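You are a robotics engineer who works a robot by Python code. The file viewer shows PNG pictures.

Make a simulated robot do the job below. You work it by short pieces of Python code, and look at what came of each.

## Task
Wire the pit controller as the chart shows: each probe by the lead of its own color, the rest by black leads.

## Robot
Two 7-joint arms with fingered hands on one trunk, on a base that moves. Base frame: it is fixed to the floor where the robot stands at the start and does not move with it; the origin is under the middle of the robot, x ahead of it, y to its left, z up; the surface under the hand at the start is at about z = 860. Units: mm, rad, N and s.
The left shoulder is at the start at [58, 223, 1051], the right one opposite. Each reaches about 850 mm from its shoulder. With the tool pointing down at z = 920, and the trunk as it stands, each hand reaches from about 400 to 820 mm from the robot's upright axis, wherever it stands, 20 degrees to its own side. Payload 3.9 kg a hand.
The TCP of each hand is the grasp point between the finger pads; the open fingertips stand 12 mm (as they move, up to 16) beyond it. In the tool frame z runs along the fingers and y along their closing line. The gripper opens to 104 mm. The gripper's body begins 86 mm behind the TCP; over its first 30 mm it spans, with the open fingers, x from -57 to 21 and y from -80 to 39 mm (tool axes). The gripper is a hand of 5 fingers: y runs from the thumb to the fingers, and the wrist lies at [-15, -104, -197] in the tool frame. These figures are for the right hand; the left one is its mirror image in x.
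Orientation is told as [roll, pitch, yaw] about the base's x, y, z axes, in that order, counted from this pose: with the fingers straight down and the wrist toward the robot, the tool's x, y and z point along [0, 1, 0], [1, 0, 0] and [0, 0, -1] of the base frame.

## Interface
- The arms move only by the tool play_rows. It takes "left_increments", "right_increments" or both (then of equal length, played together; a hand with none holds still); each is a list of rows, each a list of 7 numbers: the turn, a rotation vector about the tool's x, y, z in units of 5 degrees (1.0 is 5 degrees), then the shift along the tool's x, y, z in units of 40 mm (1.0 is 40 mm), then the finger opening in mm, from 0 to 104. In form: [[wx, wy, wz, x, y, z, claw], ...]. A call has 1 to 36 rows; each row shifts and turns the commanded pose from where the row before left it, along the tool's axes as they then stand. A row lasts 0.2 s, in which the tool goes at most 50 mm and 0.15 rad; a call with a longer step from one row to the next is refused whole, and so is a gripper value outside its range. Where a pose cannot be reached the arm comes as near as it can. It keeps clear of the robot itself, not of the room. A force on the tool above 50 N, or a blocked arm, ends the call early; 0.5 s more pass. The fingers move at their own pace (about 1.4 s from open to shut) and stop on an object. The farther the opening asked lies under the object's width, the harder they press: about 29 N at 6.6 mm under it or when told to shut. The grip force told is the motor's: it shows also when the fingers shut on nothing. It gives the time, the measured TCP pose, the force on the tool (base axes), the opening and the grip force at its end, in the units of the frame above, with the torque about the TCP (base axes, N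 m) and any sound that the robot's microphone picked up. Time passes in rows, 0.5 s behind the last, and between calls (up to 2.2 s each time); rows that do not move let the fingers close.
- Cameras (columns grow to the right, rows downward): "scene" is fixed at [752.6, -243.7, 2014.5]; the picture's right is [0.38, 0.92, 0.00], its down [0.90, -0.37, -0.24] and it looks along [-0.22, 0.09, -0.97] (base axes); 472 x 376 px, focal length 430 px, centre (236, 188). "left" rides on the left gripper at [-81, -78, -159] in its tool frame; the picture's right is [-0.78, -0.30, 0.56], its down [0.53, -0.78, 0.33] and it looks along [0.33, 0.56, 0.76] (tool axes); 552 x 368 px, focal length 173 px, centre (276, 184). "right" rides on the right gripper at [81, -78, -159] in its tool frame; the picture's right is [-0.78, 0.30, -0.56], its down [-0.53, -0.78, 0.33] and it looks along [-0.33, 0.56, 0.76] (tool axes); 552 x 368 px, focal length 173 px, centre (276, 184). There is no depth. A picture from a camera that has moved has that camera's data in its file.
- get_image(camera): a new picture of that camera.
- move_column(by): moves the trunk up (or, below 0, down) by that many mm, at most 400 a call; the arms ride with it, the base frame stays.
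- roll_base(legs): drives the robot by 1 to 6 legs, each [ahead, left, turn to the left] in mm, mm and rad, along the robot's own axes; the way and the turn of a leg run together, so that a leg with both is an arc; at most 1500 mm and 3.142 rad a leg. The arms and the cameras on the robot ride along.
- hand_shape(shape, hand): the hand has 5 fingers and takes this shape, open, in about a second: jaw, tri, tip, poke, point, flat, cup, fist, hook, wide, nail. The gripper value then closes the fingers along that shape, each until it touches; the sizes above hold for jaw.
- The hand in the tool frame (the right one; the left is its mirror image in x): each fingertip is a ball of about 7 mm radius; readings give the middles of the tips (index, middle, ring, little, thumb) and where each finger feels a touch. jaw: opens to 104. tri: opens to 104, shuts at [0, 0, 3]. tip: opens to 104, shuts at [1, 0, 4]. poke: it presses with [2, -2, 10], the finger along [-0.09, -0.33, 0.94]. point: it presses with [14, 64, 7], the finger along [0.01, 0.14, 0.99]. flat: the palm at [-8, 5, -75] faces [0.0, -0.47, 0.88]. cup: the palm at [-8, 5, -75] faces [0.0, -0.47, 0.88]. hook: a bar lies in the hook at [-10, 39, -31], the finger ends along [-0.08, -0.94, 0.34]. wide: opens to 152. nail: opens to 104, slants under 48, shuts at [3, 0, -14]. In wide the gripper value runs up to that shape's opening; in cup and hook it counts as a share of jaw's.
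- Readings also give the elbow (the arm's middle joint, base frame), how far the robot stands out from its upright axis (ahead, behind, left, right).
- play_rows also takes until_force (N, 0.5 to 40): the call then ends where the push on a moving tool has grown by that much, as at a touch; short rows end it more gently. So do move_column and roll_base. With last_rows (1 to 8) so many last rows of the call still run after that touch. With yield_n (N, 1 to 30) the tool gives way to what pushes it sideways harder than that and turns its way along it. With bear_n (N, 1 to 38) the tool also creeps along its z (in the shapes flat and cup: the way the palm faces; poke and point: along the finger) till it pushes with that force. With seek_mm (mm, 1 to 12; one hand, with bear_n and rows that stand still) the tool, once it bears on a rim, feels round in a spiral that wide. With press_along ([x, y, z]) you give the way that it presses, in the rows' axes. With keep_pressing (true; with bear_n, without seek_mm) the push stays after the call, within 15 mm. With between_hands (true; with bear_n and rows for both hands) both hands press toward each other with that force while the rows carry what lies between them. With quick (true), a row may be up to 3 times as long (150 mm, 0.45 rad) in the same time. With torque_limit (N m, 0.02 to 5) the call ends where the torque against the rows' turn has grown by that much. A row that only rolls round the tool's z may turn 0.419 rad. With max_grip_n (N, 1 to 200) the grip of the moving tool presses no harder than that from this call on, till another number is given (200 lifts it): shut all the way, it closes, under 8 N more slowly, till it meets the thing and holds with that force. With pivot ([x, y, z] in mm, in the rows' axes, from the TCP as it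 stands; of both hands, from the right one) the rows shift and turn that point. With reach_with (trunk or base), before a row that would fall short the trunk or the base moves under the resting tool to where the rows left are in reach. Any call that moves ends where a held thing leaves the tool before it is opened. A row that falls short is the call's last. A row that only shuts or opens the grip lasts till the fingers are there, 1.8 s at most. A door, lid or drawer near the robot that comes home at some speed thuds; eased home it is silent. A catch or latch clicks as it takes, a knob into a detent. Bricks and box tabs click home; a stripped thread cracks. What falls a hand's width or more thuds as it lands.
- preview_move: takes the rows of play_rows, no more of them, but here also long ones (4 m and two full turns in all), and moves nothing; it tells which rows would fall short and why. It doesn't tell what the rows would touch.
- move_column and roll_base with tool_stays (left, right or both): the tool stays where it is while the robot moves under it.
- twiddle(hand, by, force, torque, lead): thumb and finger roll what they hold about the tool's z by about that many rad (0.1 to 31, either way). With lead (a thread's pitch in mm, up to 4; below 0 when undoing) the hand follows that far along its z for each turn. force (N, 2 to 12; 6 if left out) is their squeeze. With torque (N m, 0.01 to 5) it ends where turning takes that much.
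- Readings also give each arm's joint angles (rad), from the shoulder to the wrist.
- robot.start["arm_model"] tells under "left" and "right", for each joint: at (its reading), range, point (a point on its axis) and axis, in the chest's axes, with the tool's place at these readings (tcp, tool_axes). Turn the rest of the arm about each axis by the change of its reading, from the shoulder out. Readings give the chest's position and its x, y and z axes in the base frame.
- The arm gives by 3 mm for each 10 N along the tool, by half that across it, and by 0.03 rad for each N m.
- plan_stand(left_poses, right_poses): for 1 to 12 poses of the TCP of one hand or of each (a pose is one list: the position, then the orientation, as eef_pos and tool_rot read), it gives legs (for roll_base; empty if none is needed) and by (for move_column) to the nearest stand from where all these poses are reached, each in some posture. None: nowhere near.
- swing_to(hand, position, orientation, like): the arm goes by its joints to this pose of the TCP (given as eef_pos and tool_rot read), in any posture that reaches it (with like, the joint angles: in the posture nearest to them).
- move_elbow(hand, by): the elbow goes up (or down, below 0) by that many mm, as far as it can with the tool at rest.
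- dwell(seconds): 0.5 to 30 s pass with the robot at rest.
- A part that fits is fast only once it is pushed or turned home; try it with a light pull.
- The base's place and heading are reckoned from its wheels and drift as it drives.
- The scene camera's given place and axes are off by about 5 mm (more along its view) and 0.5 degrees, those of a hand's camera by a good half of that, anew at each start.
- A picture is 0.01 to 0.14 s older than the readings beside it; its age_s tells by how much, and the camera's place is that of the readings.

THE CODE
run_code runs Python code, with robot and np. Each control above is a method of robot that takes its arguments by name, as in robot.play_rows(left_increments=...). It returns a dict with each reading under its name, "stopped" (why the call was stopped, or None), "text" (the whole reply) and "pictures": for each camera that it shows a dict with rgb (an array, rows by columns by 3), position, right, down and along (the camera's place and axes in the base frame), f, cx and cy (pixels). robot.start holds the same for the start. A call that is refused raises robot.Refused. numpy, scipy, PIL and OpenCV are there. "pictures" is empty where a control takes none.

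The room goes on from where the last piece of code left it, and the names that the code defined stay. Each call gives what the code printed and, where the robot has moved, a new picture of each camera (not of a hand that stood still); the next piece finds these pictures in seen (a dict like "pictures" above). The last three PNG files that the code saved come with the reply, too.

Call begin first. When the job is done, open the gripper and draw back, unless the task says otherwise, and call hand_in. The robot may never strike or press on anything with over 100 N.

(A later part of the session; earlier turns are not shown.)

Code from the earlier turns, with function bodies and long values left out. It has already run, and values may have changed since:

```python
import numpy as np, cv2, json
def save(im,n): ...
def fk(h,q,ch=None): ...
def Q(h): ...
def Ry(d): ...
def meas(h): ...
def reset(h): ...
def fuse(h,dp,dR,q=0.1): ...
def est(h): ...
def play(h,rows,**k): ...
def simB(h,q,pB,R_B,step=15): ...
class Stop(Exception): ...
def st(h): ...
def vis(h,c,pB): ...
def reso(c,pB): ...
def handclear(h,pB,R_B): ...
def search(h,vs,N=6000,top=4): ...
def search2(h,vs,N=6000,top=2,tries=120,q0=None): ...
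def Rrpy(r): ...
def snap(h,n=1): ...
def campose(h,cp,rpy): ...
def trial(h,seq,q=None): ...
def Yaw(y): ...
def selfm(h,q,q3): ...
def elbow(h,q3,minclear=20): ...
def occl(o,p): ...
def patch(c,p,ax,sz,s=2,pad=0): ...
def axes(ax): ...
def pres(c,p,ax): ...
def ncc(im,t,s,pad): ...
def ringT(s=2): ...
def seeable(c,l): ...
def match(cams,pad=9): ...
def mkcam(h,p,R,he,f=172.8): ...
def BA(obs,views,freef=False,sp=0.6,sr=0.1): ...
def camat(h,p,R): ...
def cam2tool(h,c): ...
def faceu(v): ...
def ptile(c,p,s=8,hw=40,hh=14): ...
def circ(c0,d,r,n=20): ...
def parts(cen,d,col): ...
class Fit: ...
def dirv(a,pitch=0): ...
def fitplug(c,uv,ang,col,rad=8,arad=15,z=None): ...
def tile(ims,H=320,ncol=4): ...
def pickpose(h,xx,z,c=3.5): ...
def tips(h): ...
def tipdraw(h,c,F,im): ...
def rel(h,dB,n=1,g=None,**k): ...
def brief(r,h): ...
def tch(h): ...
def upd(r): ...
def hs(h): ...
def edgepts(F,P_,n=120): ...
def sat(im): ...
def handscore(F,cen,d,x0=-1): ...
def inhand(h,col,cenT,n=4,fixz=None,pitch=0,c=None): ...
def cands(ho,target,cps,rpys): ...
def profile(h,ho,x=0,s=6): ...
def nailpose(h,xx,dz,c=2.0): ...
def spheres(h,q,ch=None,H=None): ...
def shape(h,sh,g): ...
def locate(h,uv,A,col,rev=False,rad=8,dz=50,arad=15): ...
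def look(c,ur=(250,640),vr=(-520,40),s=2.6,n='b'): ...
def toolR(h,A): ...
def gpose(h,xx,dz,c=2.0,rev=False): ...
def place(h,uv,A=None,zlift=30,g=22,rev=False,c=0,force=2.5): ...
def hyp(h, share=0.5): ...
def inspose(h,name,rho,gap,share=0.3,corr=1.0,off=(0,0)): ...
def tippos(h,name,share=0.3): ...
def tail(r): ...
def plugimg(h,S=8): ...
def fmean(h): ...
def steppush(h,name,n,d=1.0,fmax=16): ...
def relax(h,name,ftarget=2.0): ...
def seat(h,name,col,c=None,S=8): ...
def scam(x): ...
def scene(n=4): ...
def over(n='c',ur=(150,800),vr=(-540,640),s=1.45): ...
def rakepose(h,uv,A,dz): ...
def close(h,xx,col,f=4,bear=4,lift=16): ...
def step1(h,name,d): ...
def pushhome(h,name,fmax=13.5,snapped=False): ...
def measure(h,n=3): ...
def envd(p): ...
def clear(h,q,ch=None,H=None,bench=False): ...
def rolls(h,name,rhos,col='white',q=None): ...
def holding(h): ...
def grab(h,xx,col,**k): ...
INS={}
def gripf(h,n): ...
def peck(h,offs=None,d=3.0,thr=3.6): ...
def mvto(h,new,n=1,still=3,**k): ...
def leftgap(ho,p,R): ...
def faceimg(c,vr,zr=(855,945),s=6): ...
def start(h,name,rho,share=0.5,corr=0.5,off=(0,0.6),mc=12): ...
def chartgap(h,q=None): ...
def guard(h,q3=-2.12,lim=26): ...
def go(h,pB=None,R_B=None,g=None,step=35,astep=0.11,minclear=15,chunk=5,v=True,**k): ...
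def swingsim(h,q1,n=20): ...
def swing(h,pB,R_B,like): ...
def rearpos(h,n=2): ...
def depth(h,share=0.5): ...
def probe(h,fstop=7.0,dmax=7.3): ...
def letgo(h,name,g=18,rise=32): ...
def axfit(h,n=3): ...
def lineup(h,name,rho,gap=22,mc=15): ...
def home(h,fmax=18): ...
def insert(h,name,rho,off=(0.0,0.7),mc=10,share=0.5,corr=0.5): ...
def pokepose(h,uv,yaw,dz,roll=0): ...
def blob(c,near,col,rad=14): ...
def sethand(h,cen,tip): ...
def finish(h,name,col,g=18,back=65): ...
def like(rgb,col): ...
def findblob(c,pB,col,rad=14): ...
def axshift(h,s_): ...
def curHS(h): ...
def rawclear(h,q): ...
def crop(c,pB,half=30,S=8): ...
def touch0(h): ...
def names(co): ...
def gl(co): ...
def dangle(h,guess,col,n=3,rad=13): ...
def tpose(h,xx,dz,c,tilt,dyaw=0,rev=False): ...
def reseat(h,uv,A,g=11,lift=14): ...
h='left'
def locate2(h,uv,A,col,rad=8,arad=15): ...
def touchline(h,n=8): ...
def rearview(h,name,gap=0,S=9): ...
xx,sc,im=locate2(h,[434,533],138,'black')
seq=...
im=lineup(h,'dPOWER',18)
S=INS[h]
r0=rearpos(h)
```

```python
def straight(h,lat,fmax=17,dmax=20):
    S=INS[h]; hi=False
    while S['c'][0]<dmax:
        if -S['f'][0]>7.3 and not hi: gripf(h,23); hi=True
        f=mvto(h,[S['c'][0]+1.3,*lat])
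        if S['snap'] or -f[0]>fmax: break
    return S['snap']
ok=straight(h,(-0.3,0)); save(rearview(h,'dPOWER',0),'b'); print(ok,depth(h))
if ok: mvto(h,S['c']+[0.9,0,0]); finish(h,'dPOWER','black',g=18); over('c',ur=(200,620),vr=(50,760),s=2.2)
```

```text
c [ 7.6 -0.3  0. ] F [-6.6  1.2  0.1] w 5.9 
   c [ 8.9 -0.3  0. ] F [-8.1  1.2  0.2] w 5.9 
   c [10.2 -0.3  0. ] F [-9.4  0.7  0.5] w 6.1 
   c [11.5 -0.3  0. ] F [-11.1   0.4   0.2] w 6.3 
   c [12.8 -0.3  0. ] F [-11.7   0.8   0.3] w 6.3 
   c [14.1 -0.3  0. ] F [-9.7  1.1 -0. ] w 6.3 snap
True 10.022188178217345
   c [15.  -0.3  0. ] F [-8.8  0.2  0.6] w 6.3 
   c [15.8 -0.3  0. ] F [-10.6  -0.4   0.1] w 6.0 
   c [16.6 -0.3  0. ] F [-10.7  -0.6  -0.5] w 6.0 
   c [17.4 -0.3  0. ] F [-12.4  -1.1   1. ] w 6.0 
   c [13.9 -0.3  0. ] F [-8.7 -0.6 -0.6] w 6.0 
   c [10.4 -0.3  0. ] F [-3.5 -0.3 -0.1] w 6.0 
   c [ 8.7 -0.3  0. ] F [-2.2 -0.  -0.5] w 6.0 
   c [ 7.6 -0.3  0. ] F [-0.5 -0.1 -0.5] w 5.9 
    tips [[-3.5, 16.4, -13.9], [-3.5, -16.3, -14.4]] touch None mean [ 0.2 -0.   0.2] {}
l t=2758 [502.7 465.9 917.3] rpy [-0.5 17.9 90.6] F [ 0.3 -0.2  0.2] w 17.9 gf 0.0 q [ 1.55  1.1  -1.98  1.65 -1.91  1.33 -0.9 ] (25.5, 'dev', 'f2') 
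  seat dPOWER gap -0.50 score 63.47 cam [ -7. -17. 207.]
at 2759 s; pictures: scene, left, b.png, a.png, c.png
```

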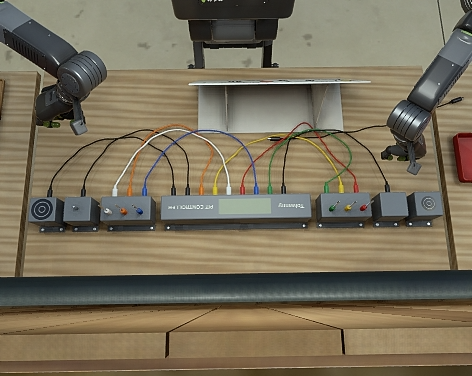

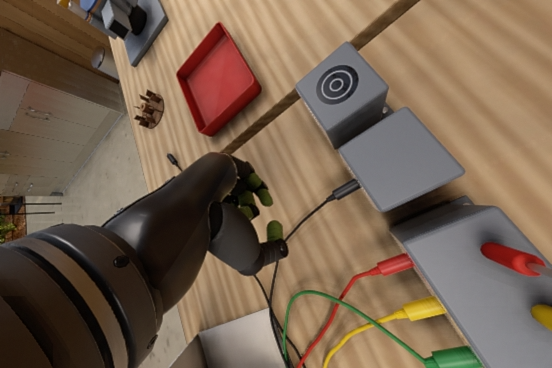

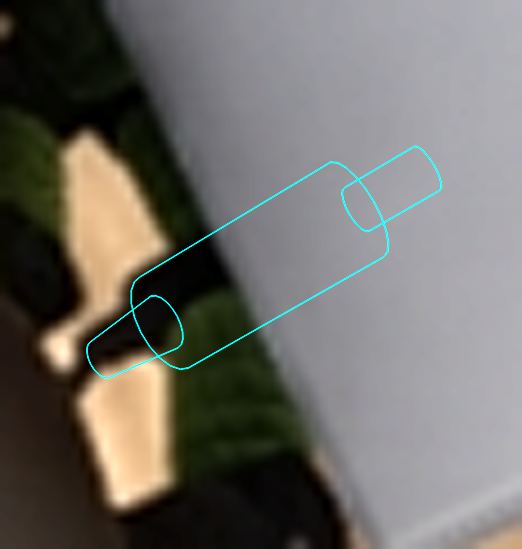

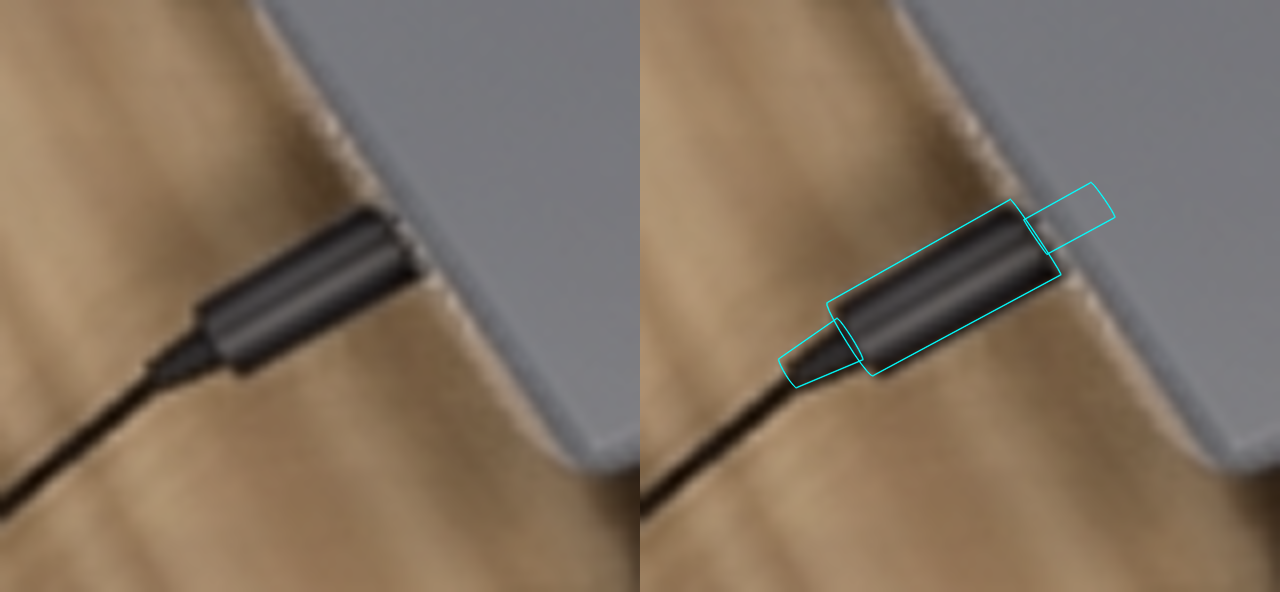

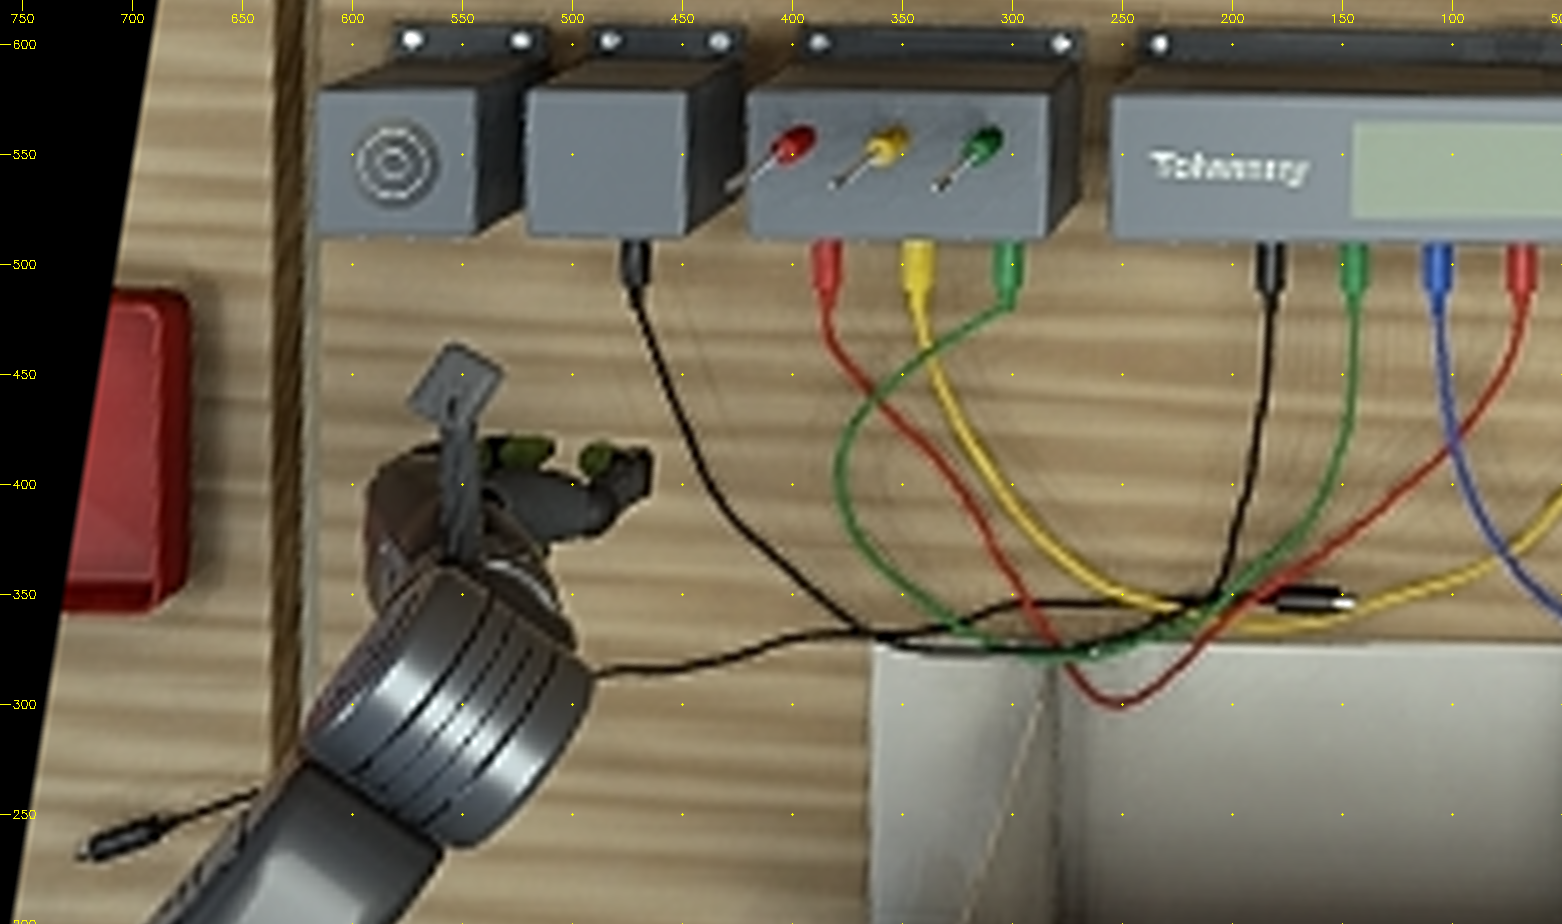

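```python
seq=[([420,530,1010],Yaw(115)),([310,650,1000],Yaw(180))]
liftK=[([270,735,930],Yaw(190)),([370,720,1005],Yaw(155)),([440,690,1085],Ry(-8)@Yaw(122)),([475,650,1200],Ry(-15)@Yaw(98)),([485,620,1300],Ry(-24)@Yaw(85)),([485,590,1350],Ry(-28)@Yaw(80)),([485,570,1385],Ry(-30)@Yaw(78)),([485,490,1365],Ry(-30)@Yaw(76)),([480,380,1270],Ry(-22)@Yaw(72)),([465,290,1160],Ry(-10)@Yaw(72)),([455,245,1040],Yaw(80))]
q=trial(h,seq+[gpose(h,np.r_[238,703,112],50,18),gpose(h,np.r_[238,703,112],0,3)]+liftK)
for p_,R_ in seq: go(h,p_,R_,g=22,v=False)
xx,sc,im=locate2(h,[238,703],112,'black'); save(im,'b'); st(h)
```

```text
l [ 420  530 1010] [  0.   0. 115.] True (68.9, 'chart', 'wrist') 0.13 [ 1.7   1.25 -1.95  1.86 -1.92  1.88 -0.53] sees [553] [461] res 0.01
l [ 310  650 1000] [  0.   0. 180.] True (108.6, 'chart', 'fore') 0.04 [ 1.67  1.49 -1.93  1.45 -1.56  1.96 -0.05] sees [] [] res 0.00
l [246. 684. 904.] [   0.    0. -158.] True (74.5, 'table', 'f0') 0.1 [ 1.47  1.51 -2.08  1.22 -1.32  1.65  0.03] sees [] [] res 0.00
l [240. 698. 854.] [   0.    0. -158.] True (24.5, 'table', 'f0') 0.41 [ 1.32  1.39 -2.16  1.05 -1.18  1.49 -0.09] sees [] [] res 0.00
l [270 735 930] [   0.    0. -170.] True (43.5, 'table', 'f0') 0.3 [ 1.52  1.42 -2.1   1.02 -1.43  1.71 -0.27] sees [] [] res 0.00
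l [ 370  720 1005] [  0.   0. 155.] True (111.1, 'table', 'f0') 0.18 [ 1.73  1.32 -2.05  1.17 -1.78  1.83 -0.62] sees [] [] res 0.00
l [ 440  690 1085] [ -7.   4. 122.] True (186.2, 'chart', 'upper') 0.18 [ 1.94  1.39 -1.98  1.47 -2.03  1.78 -0.95] sees [553] [553] res 0.00
l [ 475  650 1200] [-15.   2.  98.] True (197.8, 'chart', 'upper') 0.19 [ 2.14  1.42 -1.85  1.66 -2.14  1.81 -1.27] sees [553] [461] res 0.01
l [ 485  620 1300] [-24.  -2.  85.] True (204.0, 'chart', 'upper') 0.19 [ 2.29  1.41 -1.74  1.74 -2.15  1.81 -1.45] sees [553] [461] res 0.03
l [ 485  590 1350] [-28.  -5.  81.] True (207.2, 'chart', 'upper') 0.16 [ 2.35  1.37 -1.68  1.78 -2.13  1.85 -1.47] sees [553] [461] res 0.04
l [ 485  570 1385] [-29.  -6.  80.] True (208.3, 'chart', 'upper') 0.13 [ 2.39  1.31 -1.65  1.77 -2.11  1.88 -1.48] sees [553] [461] res 0.04
l [ 485  490 1365] [-29.  -7.  78.] True (206.3, 'chart', 'upper') 0.05 [ 2.36  1.23 -1.65  1.96 -2.04  1.96 -1.24] sees [553] [333] res 0.04
l [ 480  380 1270] [-21.  -7.  73.] True (190.5, 'chart', 'f13') 0.0 [ 2.22  1.05 -1.73  2.17 -1.9   2.01 -0.87] sees [461] [179] res 0.06
l [ 465  290 1160] [-10.  -3.  72.] True (113.1, 'chart', 'f13') 0.0 [ 2.    0.76 -1.81  2.18 -1.76  1.99 -0.53] sees [553] [67] res 0.06
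l [ 455  245 1040] [ 0.  0. 80.] True (83.9, 'chart', 'f19') 0.03 [ 1.74  0.55 -1.9   2.01 -1.73  1.91 -0.32] sees [553] [67] res 0.02
  plug [239.6 703.6 108.8] score 76.13
l t=2766 [245.6 683.6 903. ] rpy [  -0.    -0.1 -158.1] F [ 0.3 -0.4 -0.1] w 21.6 gf 0.0 q [ 1.36  1.51 -1.98  1.22 -1.33  1.64  0.02] (72.8, 'table', 'f0')
at 2766 s; pictures: scene, left, b.png
```

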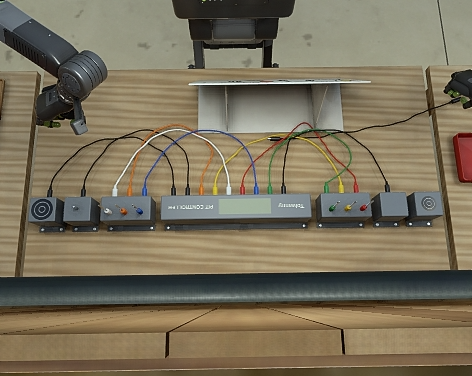

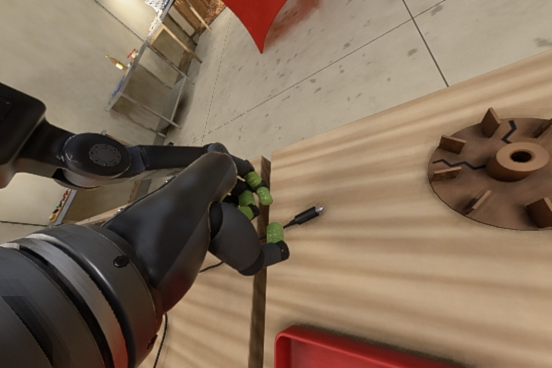

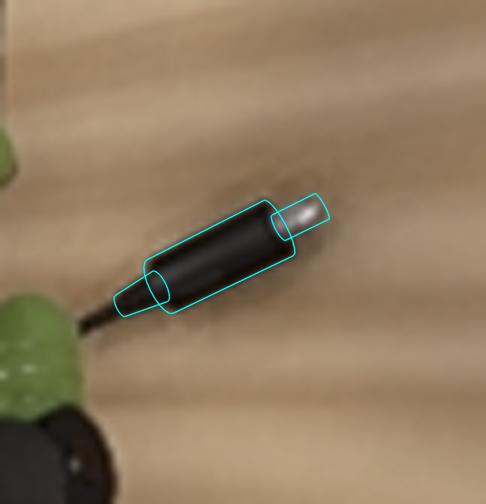

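```python
grab(h,xx,'black',c=3,mc=7); gripf(h,12); hs(h)
go(h,[295,755,925],Yaw(186),step=12); hs(h); over('a',ur=(250,560),vr=(50,620),s=2.2)
go(h,*liftK[1],step=14); hs(h)
go(h,*liftK[2],step=14); hs(h); over('b',ur=(250,560),vr=(50,620),s=2.2)
go(h,*liftK[3],step=12); hs(h); over('c',ur=(250,560),vr=(50,620),s=2.2)
```

```text
l t=2770 [241.5 698.2 851.4] rpy [   0.1   -0.1 -161.1] F [-0.5  0.4  1.9] w 21.6 gf 0.1 q [ 1.21  1.39 -2.03  1.04 -1.24  1.5  -0.12] (22.7, 'table', 'f0') 
    tips [[-3.2, 17.9, -15.3], [-2.4, -19.3, -15.4]] touch [[-7.2, 13.9, -6.4], None, None, None, [-1.8, -18.4, -6.8]] mean None {}
    tips [[-3.0, 11.4, -14.1], [-1.6, -14.5, -14.8]] touch [[-6.2, 11.9, -7.6], None, None, None, [-1.9, -7.3, -15.1]] mean [-0.9  0.1  2.8] {}
l t=2772 [241.8 698.7 865.8] rpy [   0.1   -0.2 -161.2] F [0.1 0.8 0.2] w 8.0 gf 5.1 q [ 1.24  1.42 -2.01  1.08 -1.28  1.53 -0.1 ] (36.1, 'table', 'f0') 
    tips [[-3.9, 10.8, -13.3], [-3.6, -12.5, -14.7]] touch [[-3.9, 6.0, -14.7], None, None, None, [-2.5, -7.2, -15.3]] mean None {}
    tips [[-4.6, 8.8, -14.1], [-3.5, -11.4, -15.7]] touch [[-4.0, 4.8, -13.8], None, None, None, [-2.9, -7.3, -15.1]] mean [ 0.1 -0.1 -0.4] {}
l t=2776 [294.5 755.2 925.2] rpy [  -0.    -0.  -173.9] F [0.6 0.  0.5] w 6.5 gf 12.3 q [ 1.36  1.31 -1.95  0.81 -1.46  1.71 -0.41] (96.1, 'table', 'f0') 
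    tips [[-4.6, 8.8, -14.1], [-3.0, -12.0, -14.9]] touch [[-5.2, 4.4, -13.9], None, None, None, [-3.2, -7.3, -15.1]] mean None {}
l t=2779 [ 369.9  719.7 1005.5] rpy [ -0.    0.1 155. ] F [ 0.2 -0.6 -0.2] w 7.2 gf 11.8 q [ 1.61  1.34 -1.89  1.17 -1.82  1.85 -0.62] (176.4, 'table', 'f0') 
    tips [[-4.6, 8.8, -14.1], [-4.2, -12.0, -15.3]] touch [[-4.7, 4.6, -13.5], None, None, None, [-4.6, -6.5, -15.0]] mean None {}
l t=2782 [ 440.1  689.8 1085. ] rpy [ -6.7   4.3 121.8] F [ 0.4  0.1 -0.1] w 6.8 gf 12.0 q [ 1.77  1.41 -1.78  1.47 -2.07  1.8  -0.96] (197.3, 'chart', 'upper') 
    tips [[-4.2, 9.1, -13.7], [-4.3, -12.1, -14.7]] touch [[-3.8, 5.4, -14.1], None, None, None, [-3.3, -6.2, -15.4]] mean None {}
l t=2785 [ 475.1  650.5 1199.7] rpy [-14.9   2.   97.7] F [-0.4  0.   0.1] w 6.8 gf 12.1 q [ 2.    1.44 -1.7   1.67 -2.16  1.82 -1.28] (204.9, 'chart', 'upper') 
    tips [[-4.2, 9.1, -13.7], [-4.3, -12.1, -14.7]] touch [[-3.8, 4.8, -13.6], None, None, None, [-3.5, -6.7, -14.8]] mean None {}
at 2785 s; pictures: scene, left, a.png, b.png, c.png
```

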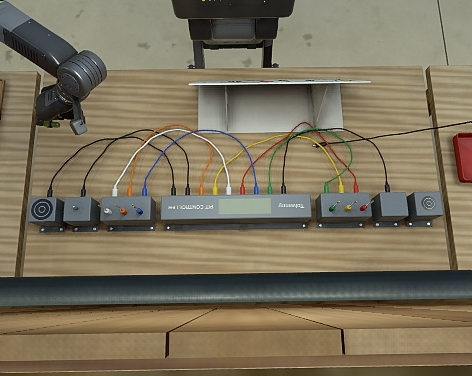

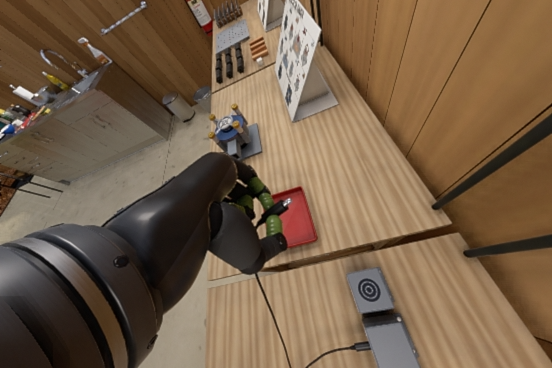

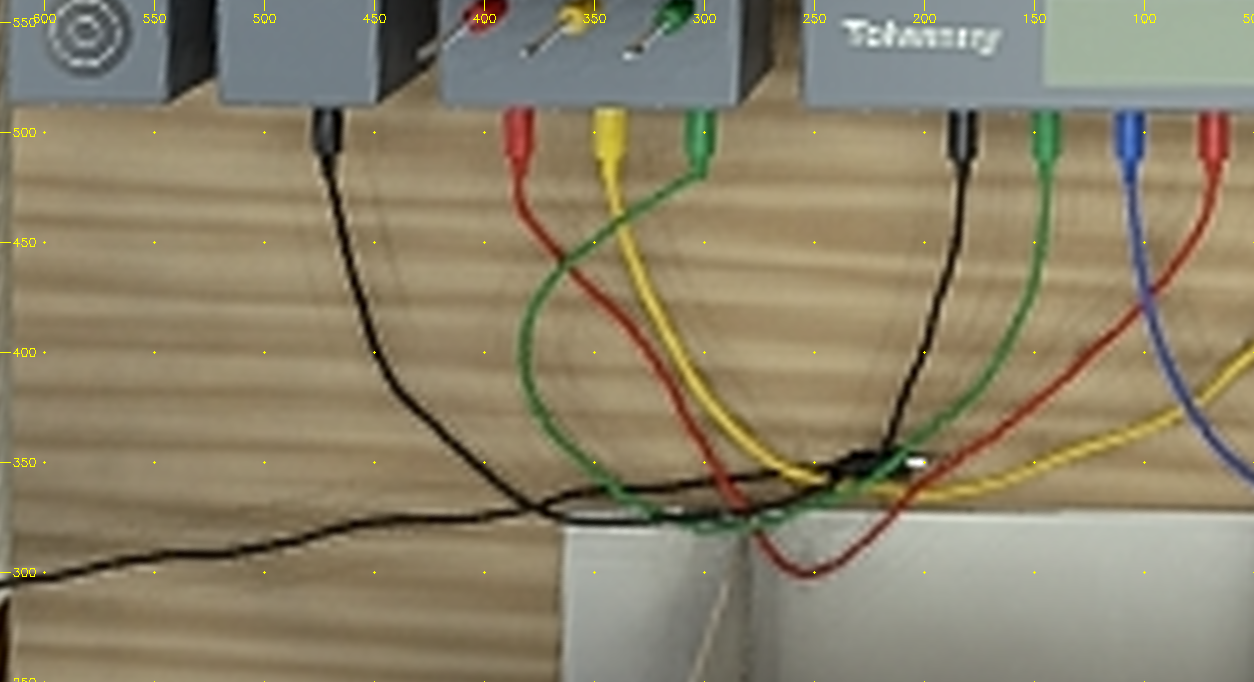

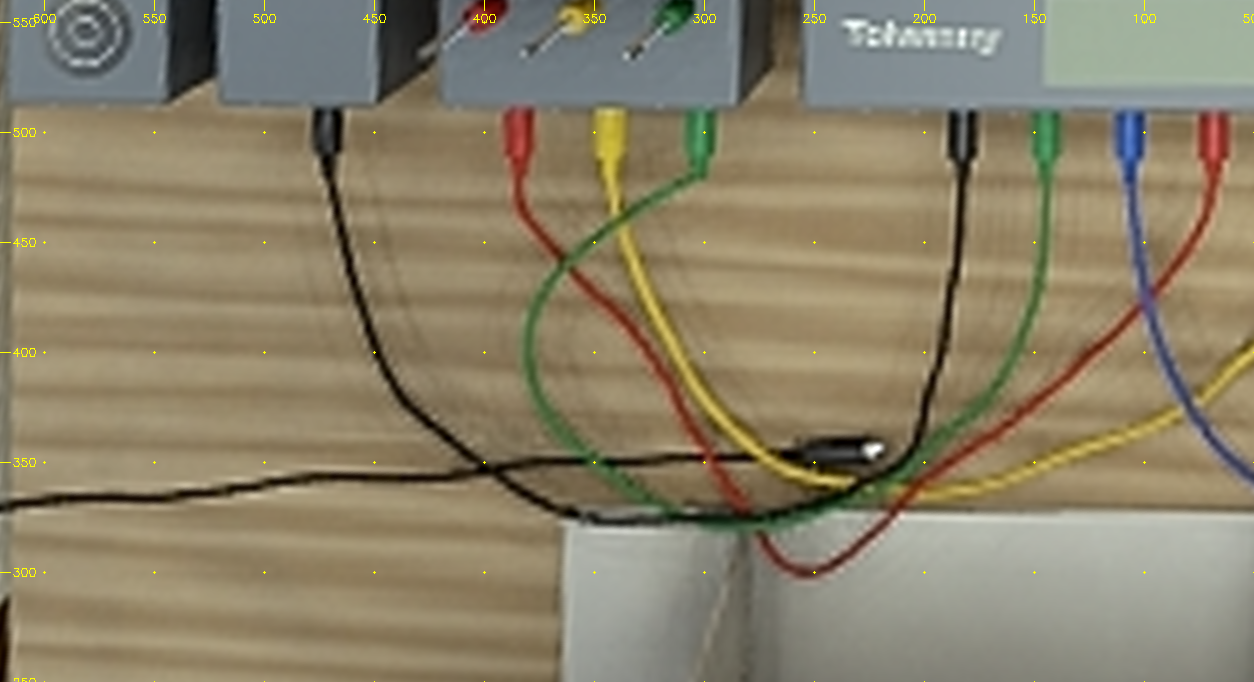

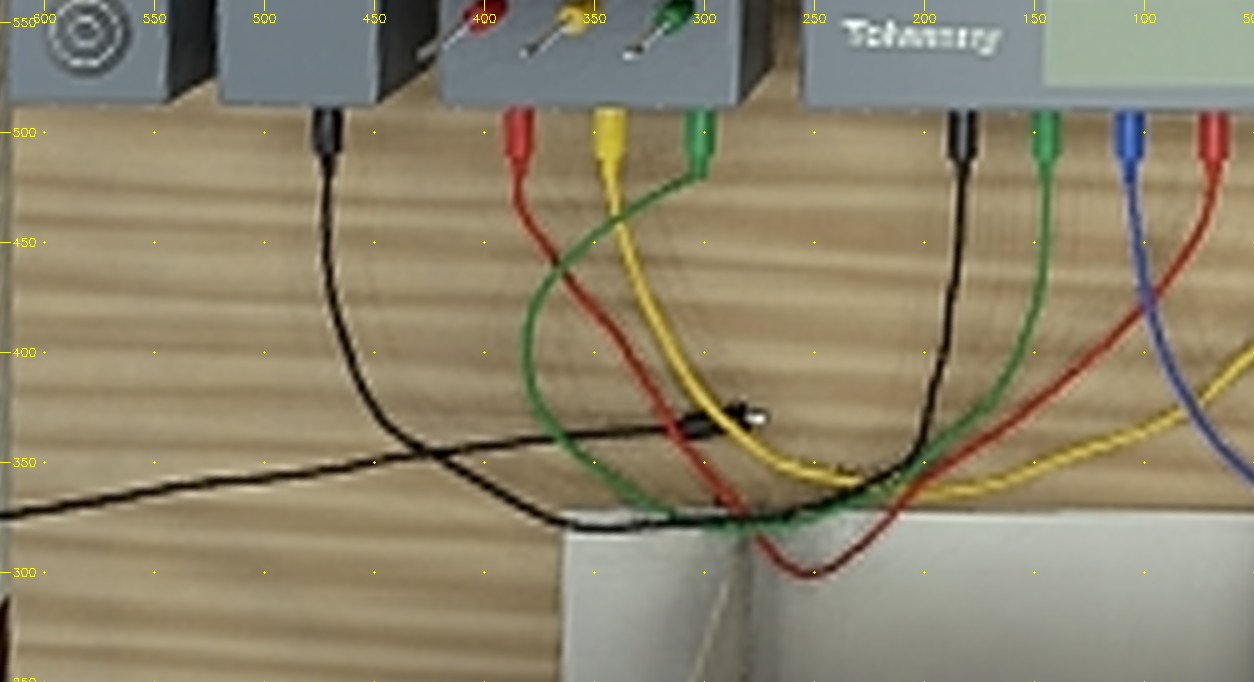

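```python
go(h,[482,640,1260],Ry(-21)@Yaw(88),step=10); hs(h); over('a',ur=(250,560),vr=(150,650),s=2.2)
go(h,[485,625,1310],Ry(-25)@Yaw(82),step=10); hs(h); upd(robot.dwell(seconds=1)); over('b',ur=(250,560),vr=(150,650),s=2.2)
```

```text
l t=2787 [ 482.1  640.3 1260.1] rpy [-21.   -0.7  88.2] F [-0.  -1.3 -0.7] w 6.4 gf 11.9 q [ 2.07  1.46 -1.61  1.73 -2.19  1.79 -1.43] (208.4, 'chart', 'upper') 
    tips [[-4.2, 9.1, -13.7], [-2.2, -11.6, -15.4]] touch [[-3.9, 5.5, -14.4], None, None, None, [-3.2, -7.1, -15.7]] mean None {}
l t=2790 [ 485.1  625.4 1309.7] rpy [-24.7  -3.3  82.7] F [ 0.  -0.1  0.3] w 6.4 gf 12.5 q [ 2.12  1.44 -1.53  1.74 -2.18  1.79 -1.52] (209.0, 'chart', 'upper') 
    tips [[-4.2, 9.1, -13.7], [-2.2, -11.6, -15.4]] touch [[-3.6, 5.0, -13.7], None, None, None, [-2.8, -6.9, -14.5]] mean None {}
at 2791 s; pictures: scene, left, a.png, b.png
```

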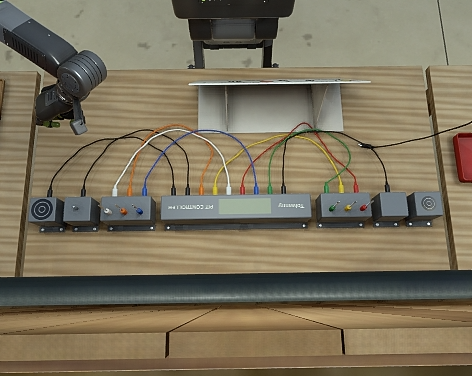

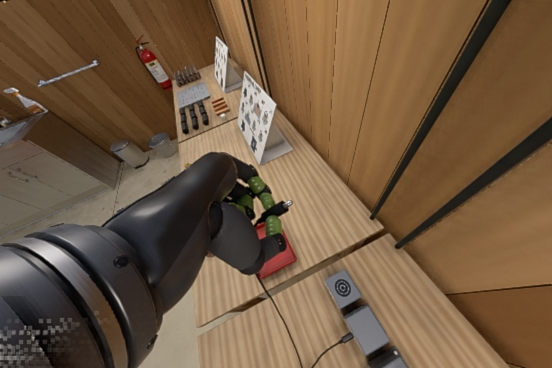

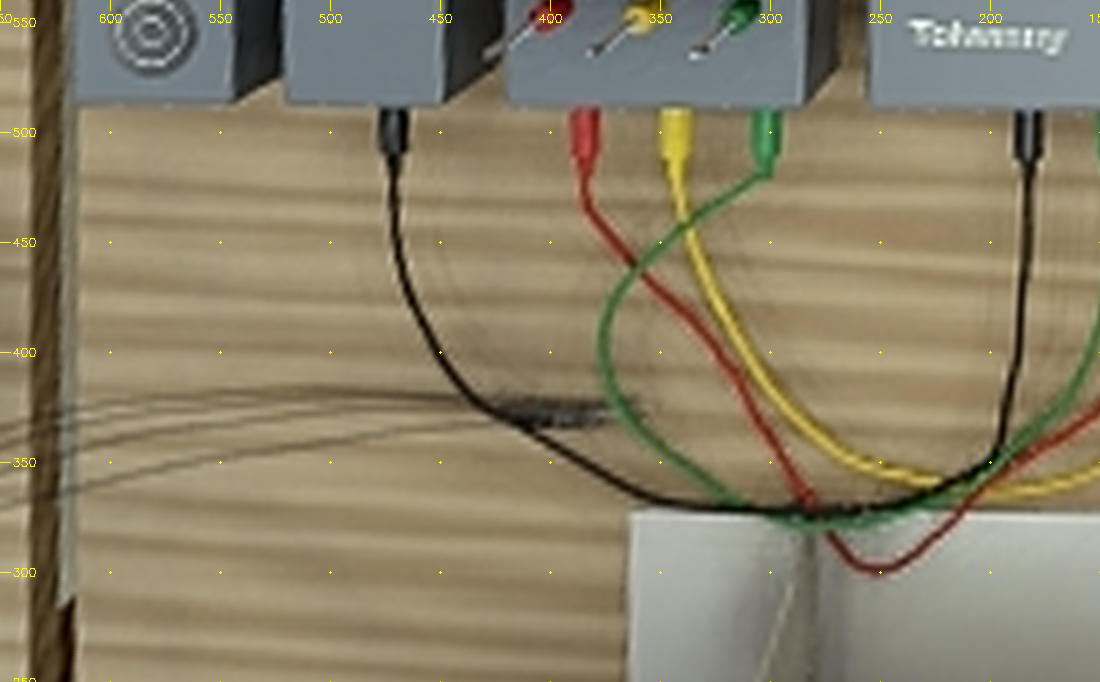

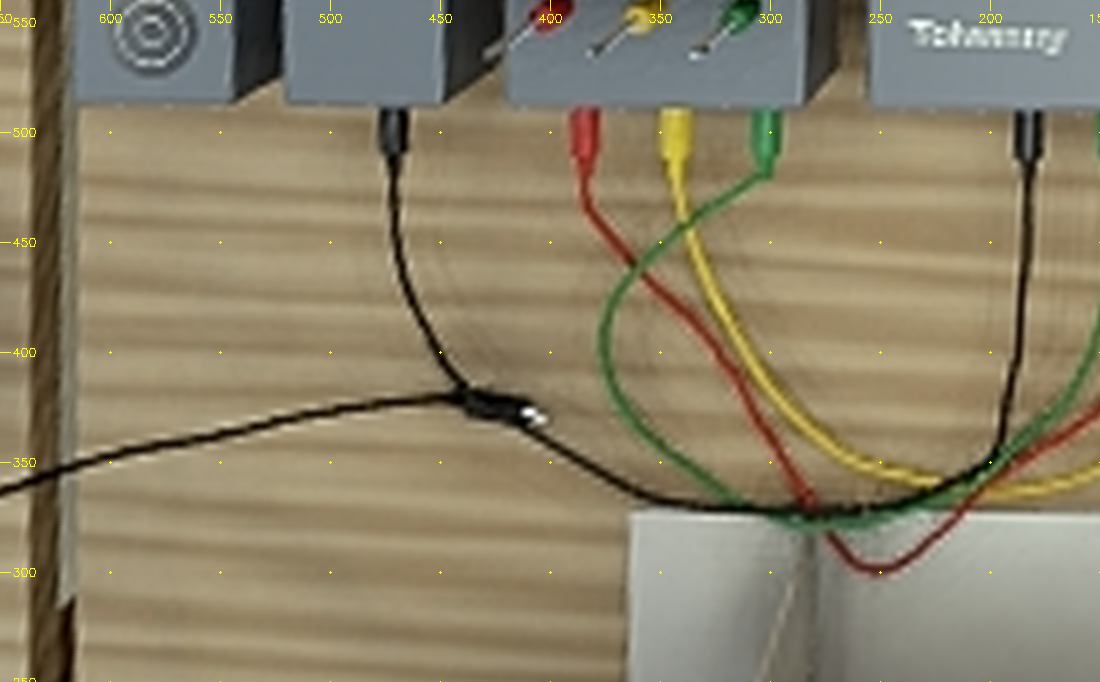

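```python
go(h,[488,615,1355],Ry(-28)@Yaw(76),step=8); hs(h); upd(robot.dwell(seconds=1)); over('a',ur=(250,560),vr=(150,650),s=2.2)
go(h,[490,585,1395],Ry(-30)@Yaw(70),step=8); hs(h); upd(robot.dwell(seconds=1)); over('b',ur=(250,560),vr=(150,650),s=2.2)
```

```text
l t=2792 [ 487.8  614.9 1354.4] rpy [-27.3  -6.5  77.5] F [ 0.  -0.3 -0.9] w 6.4 gf 12.1 q [ 2.17  1.41 -1.47  1.74 -2.18  1.78 -1.62] (209.3, 'chart', 'upper') 
    tips [[-4.2, 9.1, -13.7], [-3.5, -12.1, -15.0]] touch [[-3.2, 4.7, -14.3], None, None, None, [-2.5, -7.2, -14.7]] mean None {}
l t=2796 [ 490.2  585.  1394.8] rpy [-28.4  -9.8  72.5] F [-0.3  0.5 -1.1] w 6.4 gf 11.9 q [ 2.32  1.35 -1.54  1.74 -2.14  1.8  -1.67] (209.7, 'chart', 'upper') 
    tips [[-4.2, 9.1, -13.7], [-3.5, -12.1, -15.0]] touch [[-4.0, 4.7, -14.5], None, None, None, [-3.5, -6.7, -15.6]] mean None {}
at 2797 s; pictures: scene, left, a.png, b.png
```

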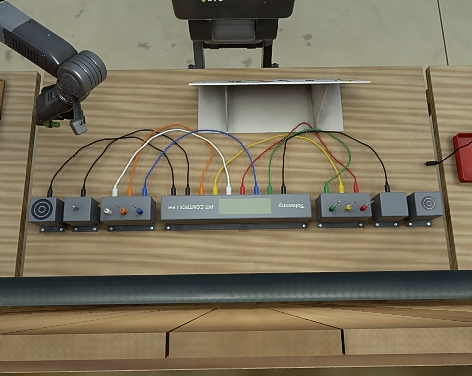

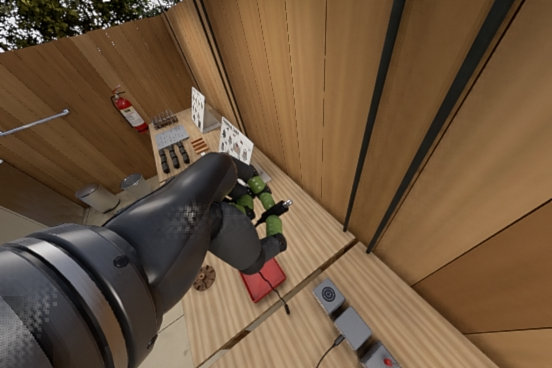

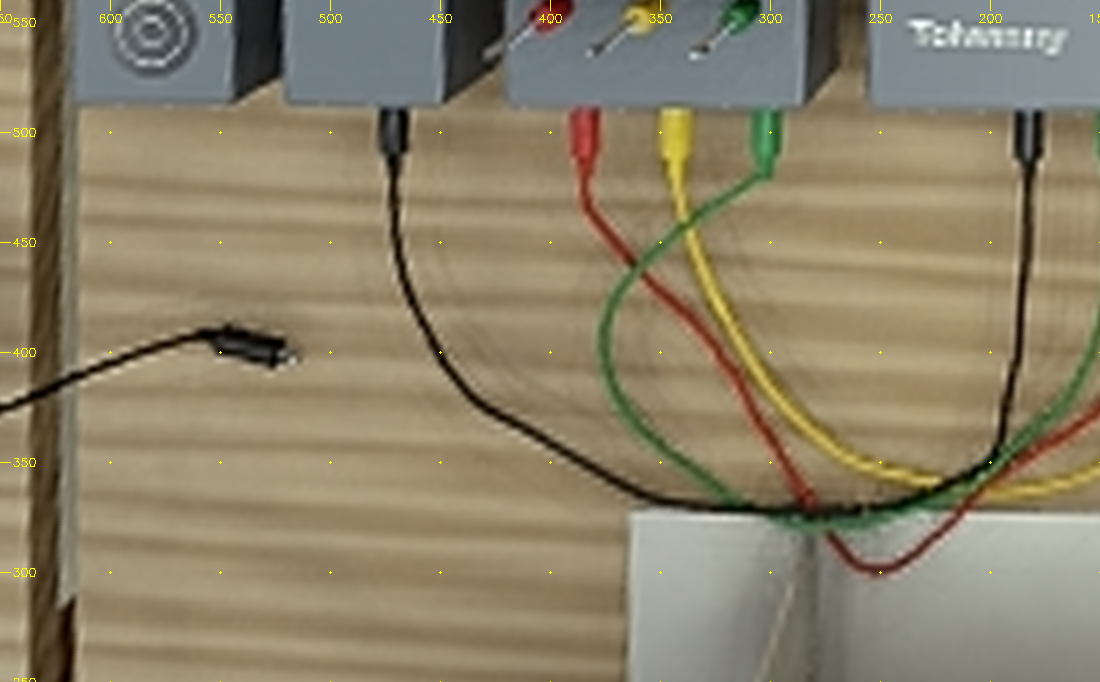

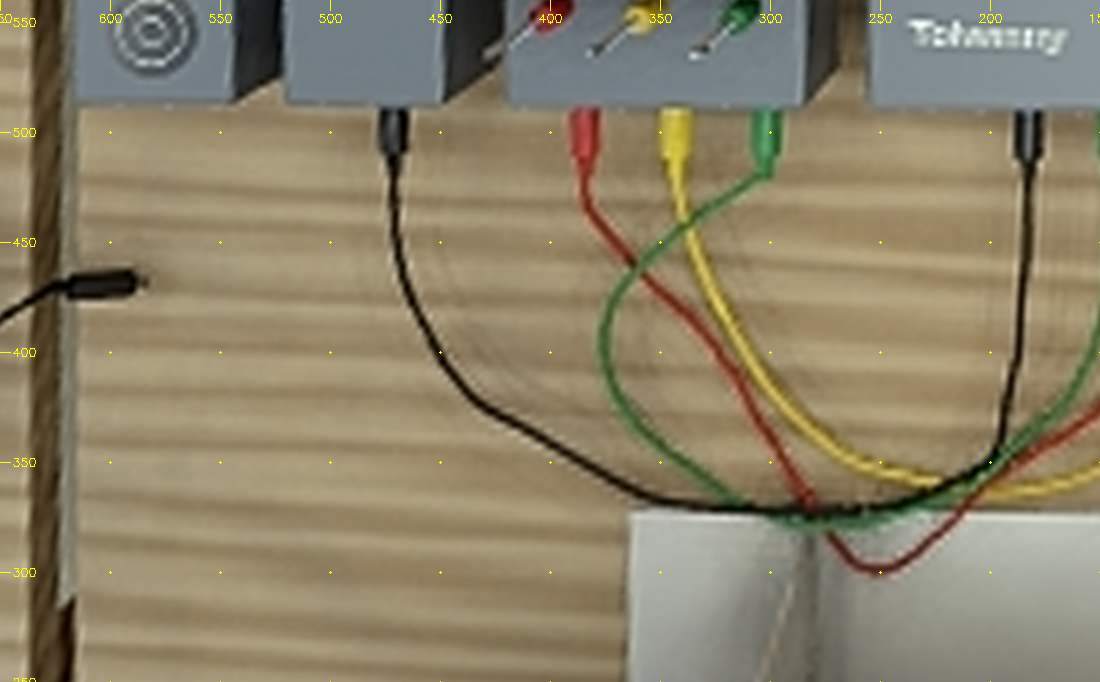

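```python
seq=[([490,545,1402],Ry(-30)@Yaw(66)),([488,480,1382],Ry(-30)@Yaw(62)),([480,385,1285],Ry(-22)@Yaw(58)),([465,300,1160],Ry(-10)@Yaw(60)),([455,250,1040],Yaw(74)),([452,238,945],Yaw(86))]
trial(h,seq); ims=[]
for p_,R_ in seq[:3]:
    go(h,p_,R_,step=14,v=False); hs(h); ims.append(crop(scene(1),[430,560,875],36,6))
save(np.hstack(ims),'a'); st(h)
```

```text
l [ 490  545 1402] [-28. -12.  69.] True (209.0, 'chart', 'upper') 0.18 [ 2.32  1.31 -1.53  1.82 -2.12  1.83 -1.63] sees [553] [461] res 0.04
l [ 488  480 1382] [-27. -14.  65.] True (207.0, 'chart', 'upper') 0.14 [ 2.3   1.26 -1.54  1.99 -2.08  1.87 -1.48] sees [553] [333] res 0.06
l [ 480  385 1285] [-19. -11.  60.] True (196.3, 'chart', 'upper') 0.07 [ 2.16  1.13 -1.61  2.22 -2.    1.94 -1.17] sees [553] [179] res 0.08
l [ 465  300 1160] [-9. -5. 60.] True (116.2, 'chart', 'f13') 0.03 [ 1.92  0.86 -1.72  2.26 -1.92  1.98 -0.77] sees [461] [67] res 0.10
l [ 455  250 1040] [ 0.  0. 74.] True (78.8, 'chart', 'f21') 0.02 [ 1.66  0.61 -1.81  2.05 -1.85  1.97 -0.43] sees [553] [67] res 0.06
l [452 238 945] [ 0.  0. 86.] True (53.9, 'chart', 'upper') 0.05 [ 1.46  0.5  -1.88  1.88 -1.92  1.89 -0.22] sees [553] [104] res 0.00
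    tips [[-4.2, 9.1, -13.7], [-3.5, -12.1, -15.0]] touch [[-4.4, 4.9, -13.9], None, None, None, [-3.7, -6.8, -14.1]] mean None {}
    tips [[-4.2, 9.1, -13.7], [-3.2, -13.1, -14.5]] touch [[-3.0, 4.8, -13.8], None, None, None, [-3.8, -7.2, -14.4]] mean None {}
    tips [[-4.2, 9.1, -13.7], [-3.2, -13.1, -14.5]] touch [[-4.2, 4.8, -14.9], None, None, None, [-4.1, -7.8, -14.7]] mean None {}
l t=2803 [ 480.7  385.6 1285.3] rpy [-19.  -11.5  59.9] F [-0.2  0.1 -1.5] w 6.8 gf 12.0 q [ 2.13  1.14 -1.58  2.23 -2.01  1.94 -1.17] (196.2, 'chart', 'upper')
at 2803 s; pictures: scene, left, a.png
```

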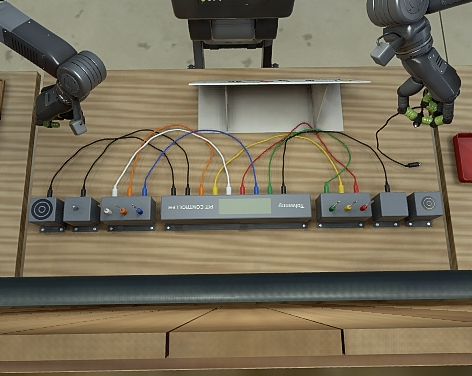

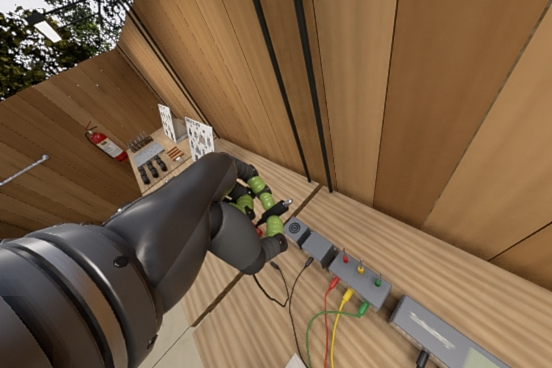

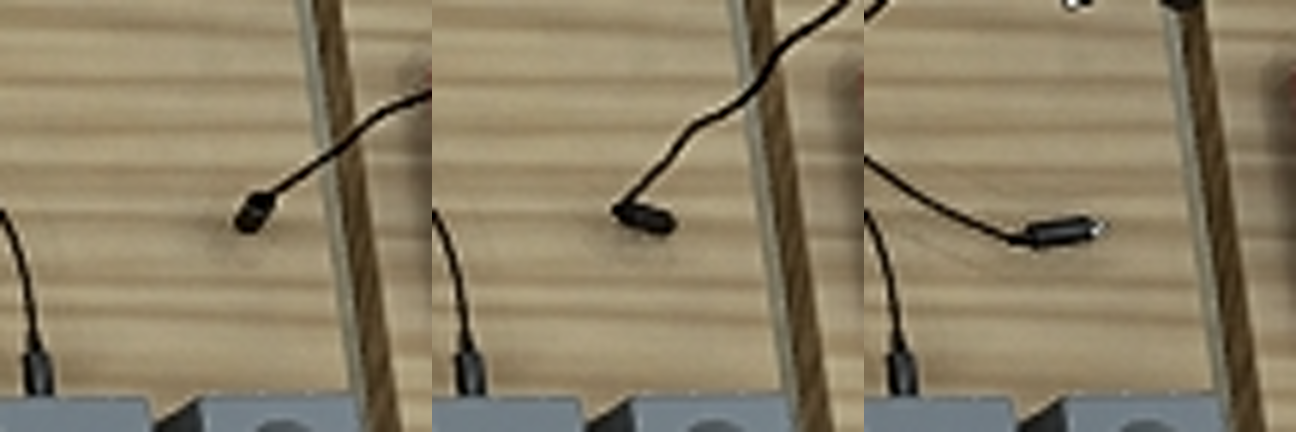

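```python
qs=selfm(h,Q(h),-1.95); dz=fk(h,qs[-1])[2][3][2]-fk(h,qs[0])[2][3][2]; print(dz,qs[-1])
upd(robot.move_elbow(hand=h,by=float(dz))); reset(h); st(h)
trial(h,seq[3:])
for p_,R_ in seq[3:]: go(h,p_,R_,step=22,v=False); hs(h)
rolls(h,'cALARM',[16,22,26])
im=lineup(h,'cALARM',22); save(im,'a'); touchline(h,6); over('c',ur=(250,620),vr=(50,650),s=2.4)
```

```text
37.096640241805744 [ 2.45  1.12 -1.95  2.23 -1.93  1.81 -1.11]
l t=2804 [ 481.2  386.1 1285.7] rpy [-19.2 -11.6  60. ] F [-0.1 -0.4  0. ] w 6.8 gf 12.2 q [ 2.41  1.12 -1.91  2.23 -1.95  1.82 -1.12] (208.1, 'chart', 'f14') 
l [ 465  300 1160] [-9. -5. 60.] True (116.2, 'chart', 'f13') 0.17 [ 2.14  0.82 -1.98  2.27 -1.85  1.81 -0.71] sees [461] [67] res 0.10
l [ 455  250 1040] [ 0.  0. 74.] True (78.8, 'chart', 'f21') 0.19 [ 1.84  0.55 -2.03  2.05 -1.75  1.79 -0.38] sees [553] [67] res 0.06
l [452 238 945] [ 0.  0. 86.] True (59.3, 'chart', 'wrist') 0.24 [ 1.62  0.43 -2.09  1.88 -1.79  1.72 -0.16] sees [553] [104] res 0.00
    tips [[-4.2, 9.1, -13.7], [-2.2, -11.8, -14.6]] touch [[-4.1, 4.2, -13.6], None, None, None, [-3.3, -6.5, -14.7]] mean None {}
    tips [[-4.2, 9.1, -13.7], [-2.2, -11.8, -14.6]] touch [[-4.4, 4.8, -13.6], None, None, None, [-3.2, -7.4, -15.3]] mean None {}
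    tips [[-4.2, 9.1, -13.7], [-2.2, -11.8, -14.6]] touch [[-4.0, 5.2, -13.6], None, None, None, [-2.9, -7.7, -15.2]] mean None {}
  cALARM 16 True (14.1, 'dev', 'f4') 0.46 [ 1.53  0.46 -2.08  1.62 -1.77  1.39 -0.34] {'table': 28, 'probe': 40, 'chart': 69, 'plug': 5}
  cALARM 22 True (14.1, 'dev', 'f4') 0.49 [ 1.53  0.53 -2.06  1.65 -1.77  1.31 -0.38] {'table': 25, 'probe': 38, 'chart': 70, 'plug': 8}
  cALARM 26 True (13.6, 'dev', 'f6') 0.5 [ 1.52  0.57 -2.04  1.66 -1.75  1.25 -0.41] {'table': 23, 'probe': 37, 'chart': 69, 'plug': 10}
l t=2812 [474.5 210.  886.6] rpy [-0.  22.  89.6] F [-0.1 -0.7  0. ] w 6.6 gf 12.2 q [ 1.53  0.57 -2.07  1.79 -1.82  1.32 -0.27] (25.2, 'plug', 'f14') 
  inhand [ -4.15  -1.46 -14.18] yaw 4.1 tip [-27.59   0.24 -14.18] score 1.45
  inhand [ -4.1   -1.42 -14.18] yaw 4.0 tip [-27.55   0.22 -14.18] score 1.43
  inhand [ -4.2   -1.49 -14.18] yaw 4.2 tip [-27.64   0.21 -14.18] score 1.41
  touch [[-3.8, 4.8, -14.1], [-3.8, -7.2, -14.8]] tips [[-4.2, 9.1, -13.7], [-3.3, -12.2, -15.0]] za -13.7 zb -14.5 -> [ -4.2  -1.5 -14.2]
  axial shift 3.75 cen [ -7.9  -1.2 -14.2] tip [-31.3   0.5 -14.2]
  touch [[-3.3, 5.0, -14.0], [-3.6, -7.0, -15.2]] yaw by contacts 1.5
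at 2816 s; pictures: scene, left, a.png, c.png
```

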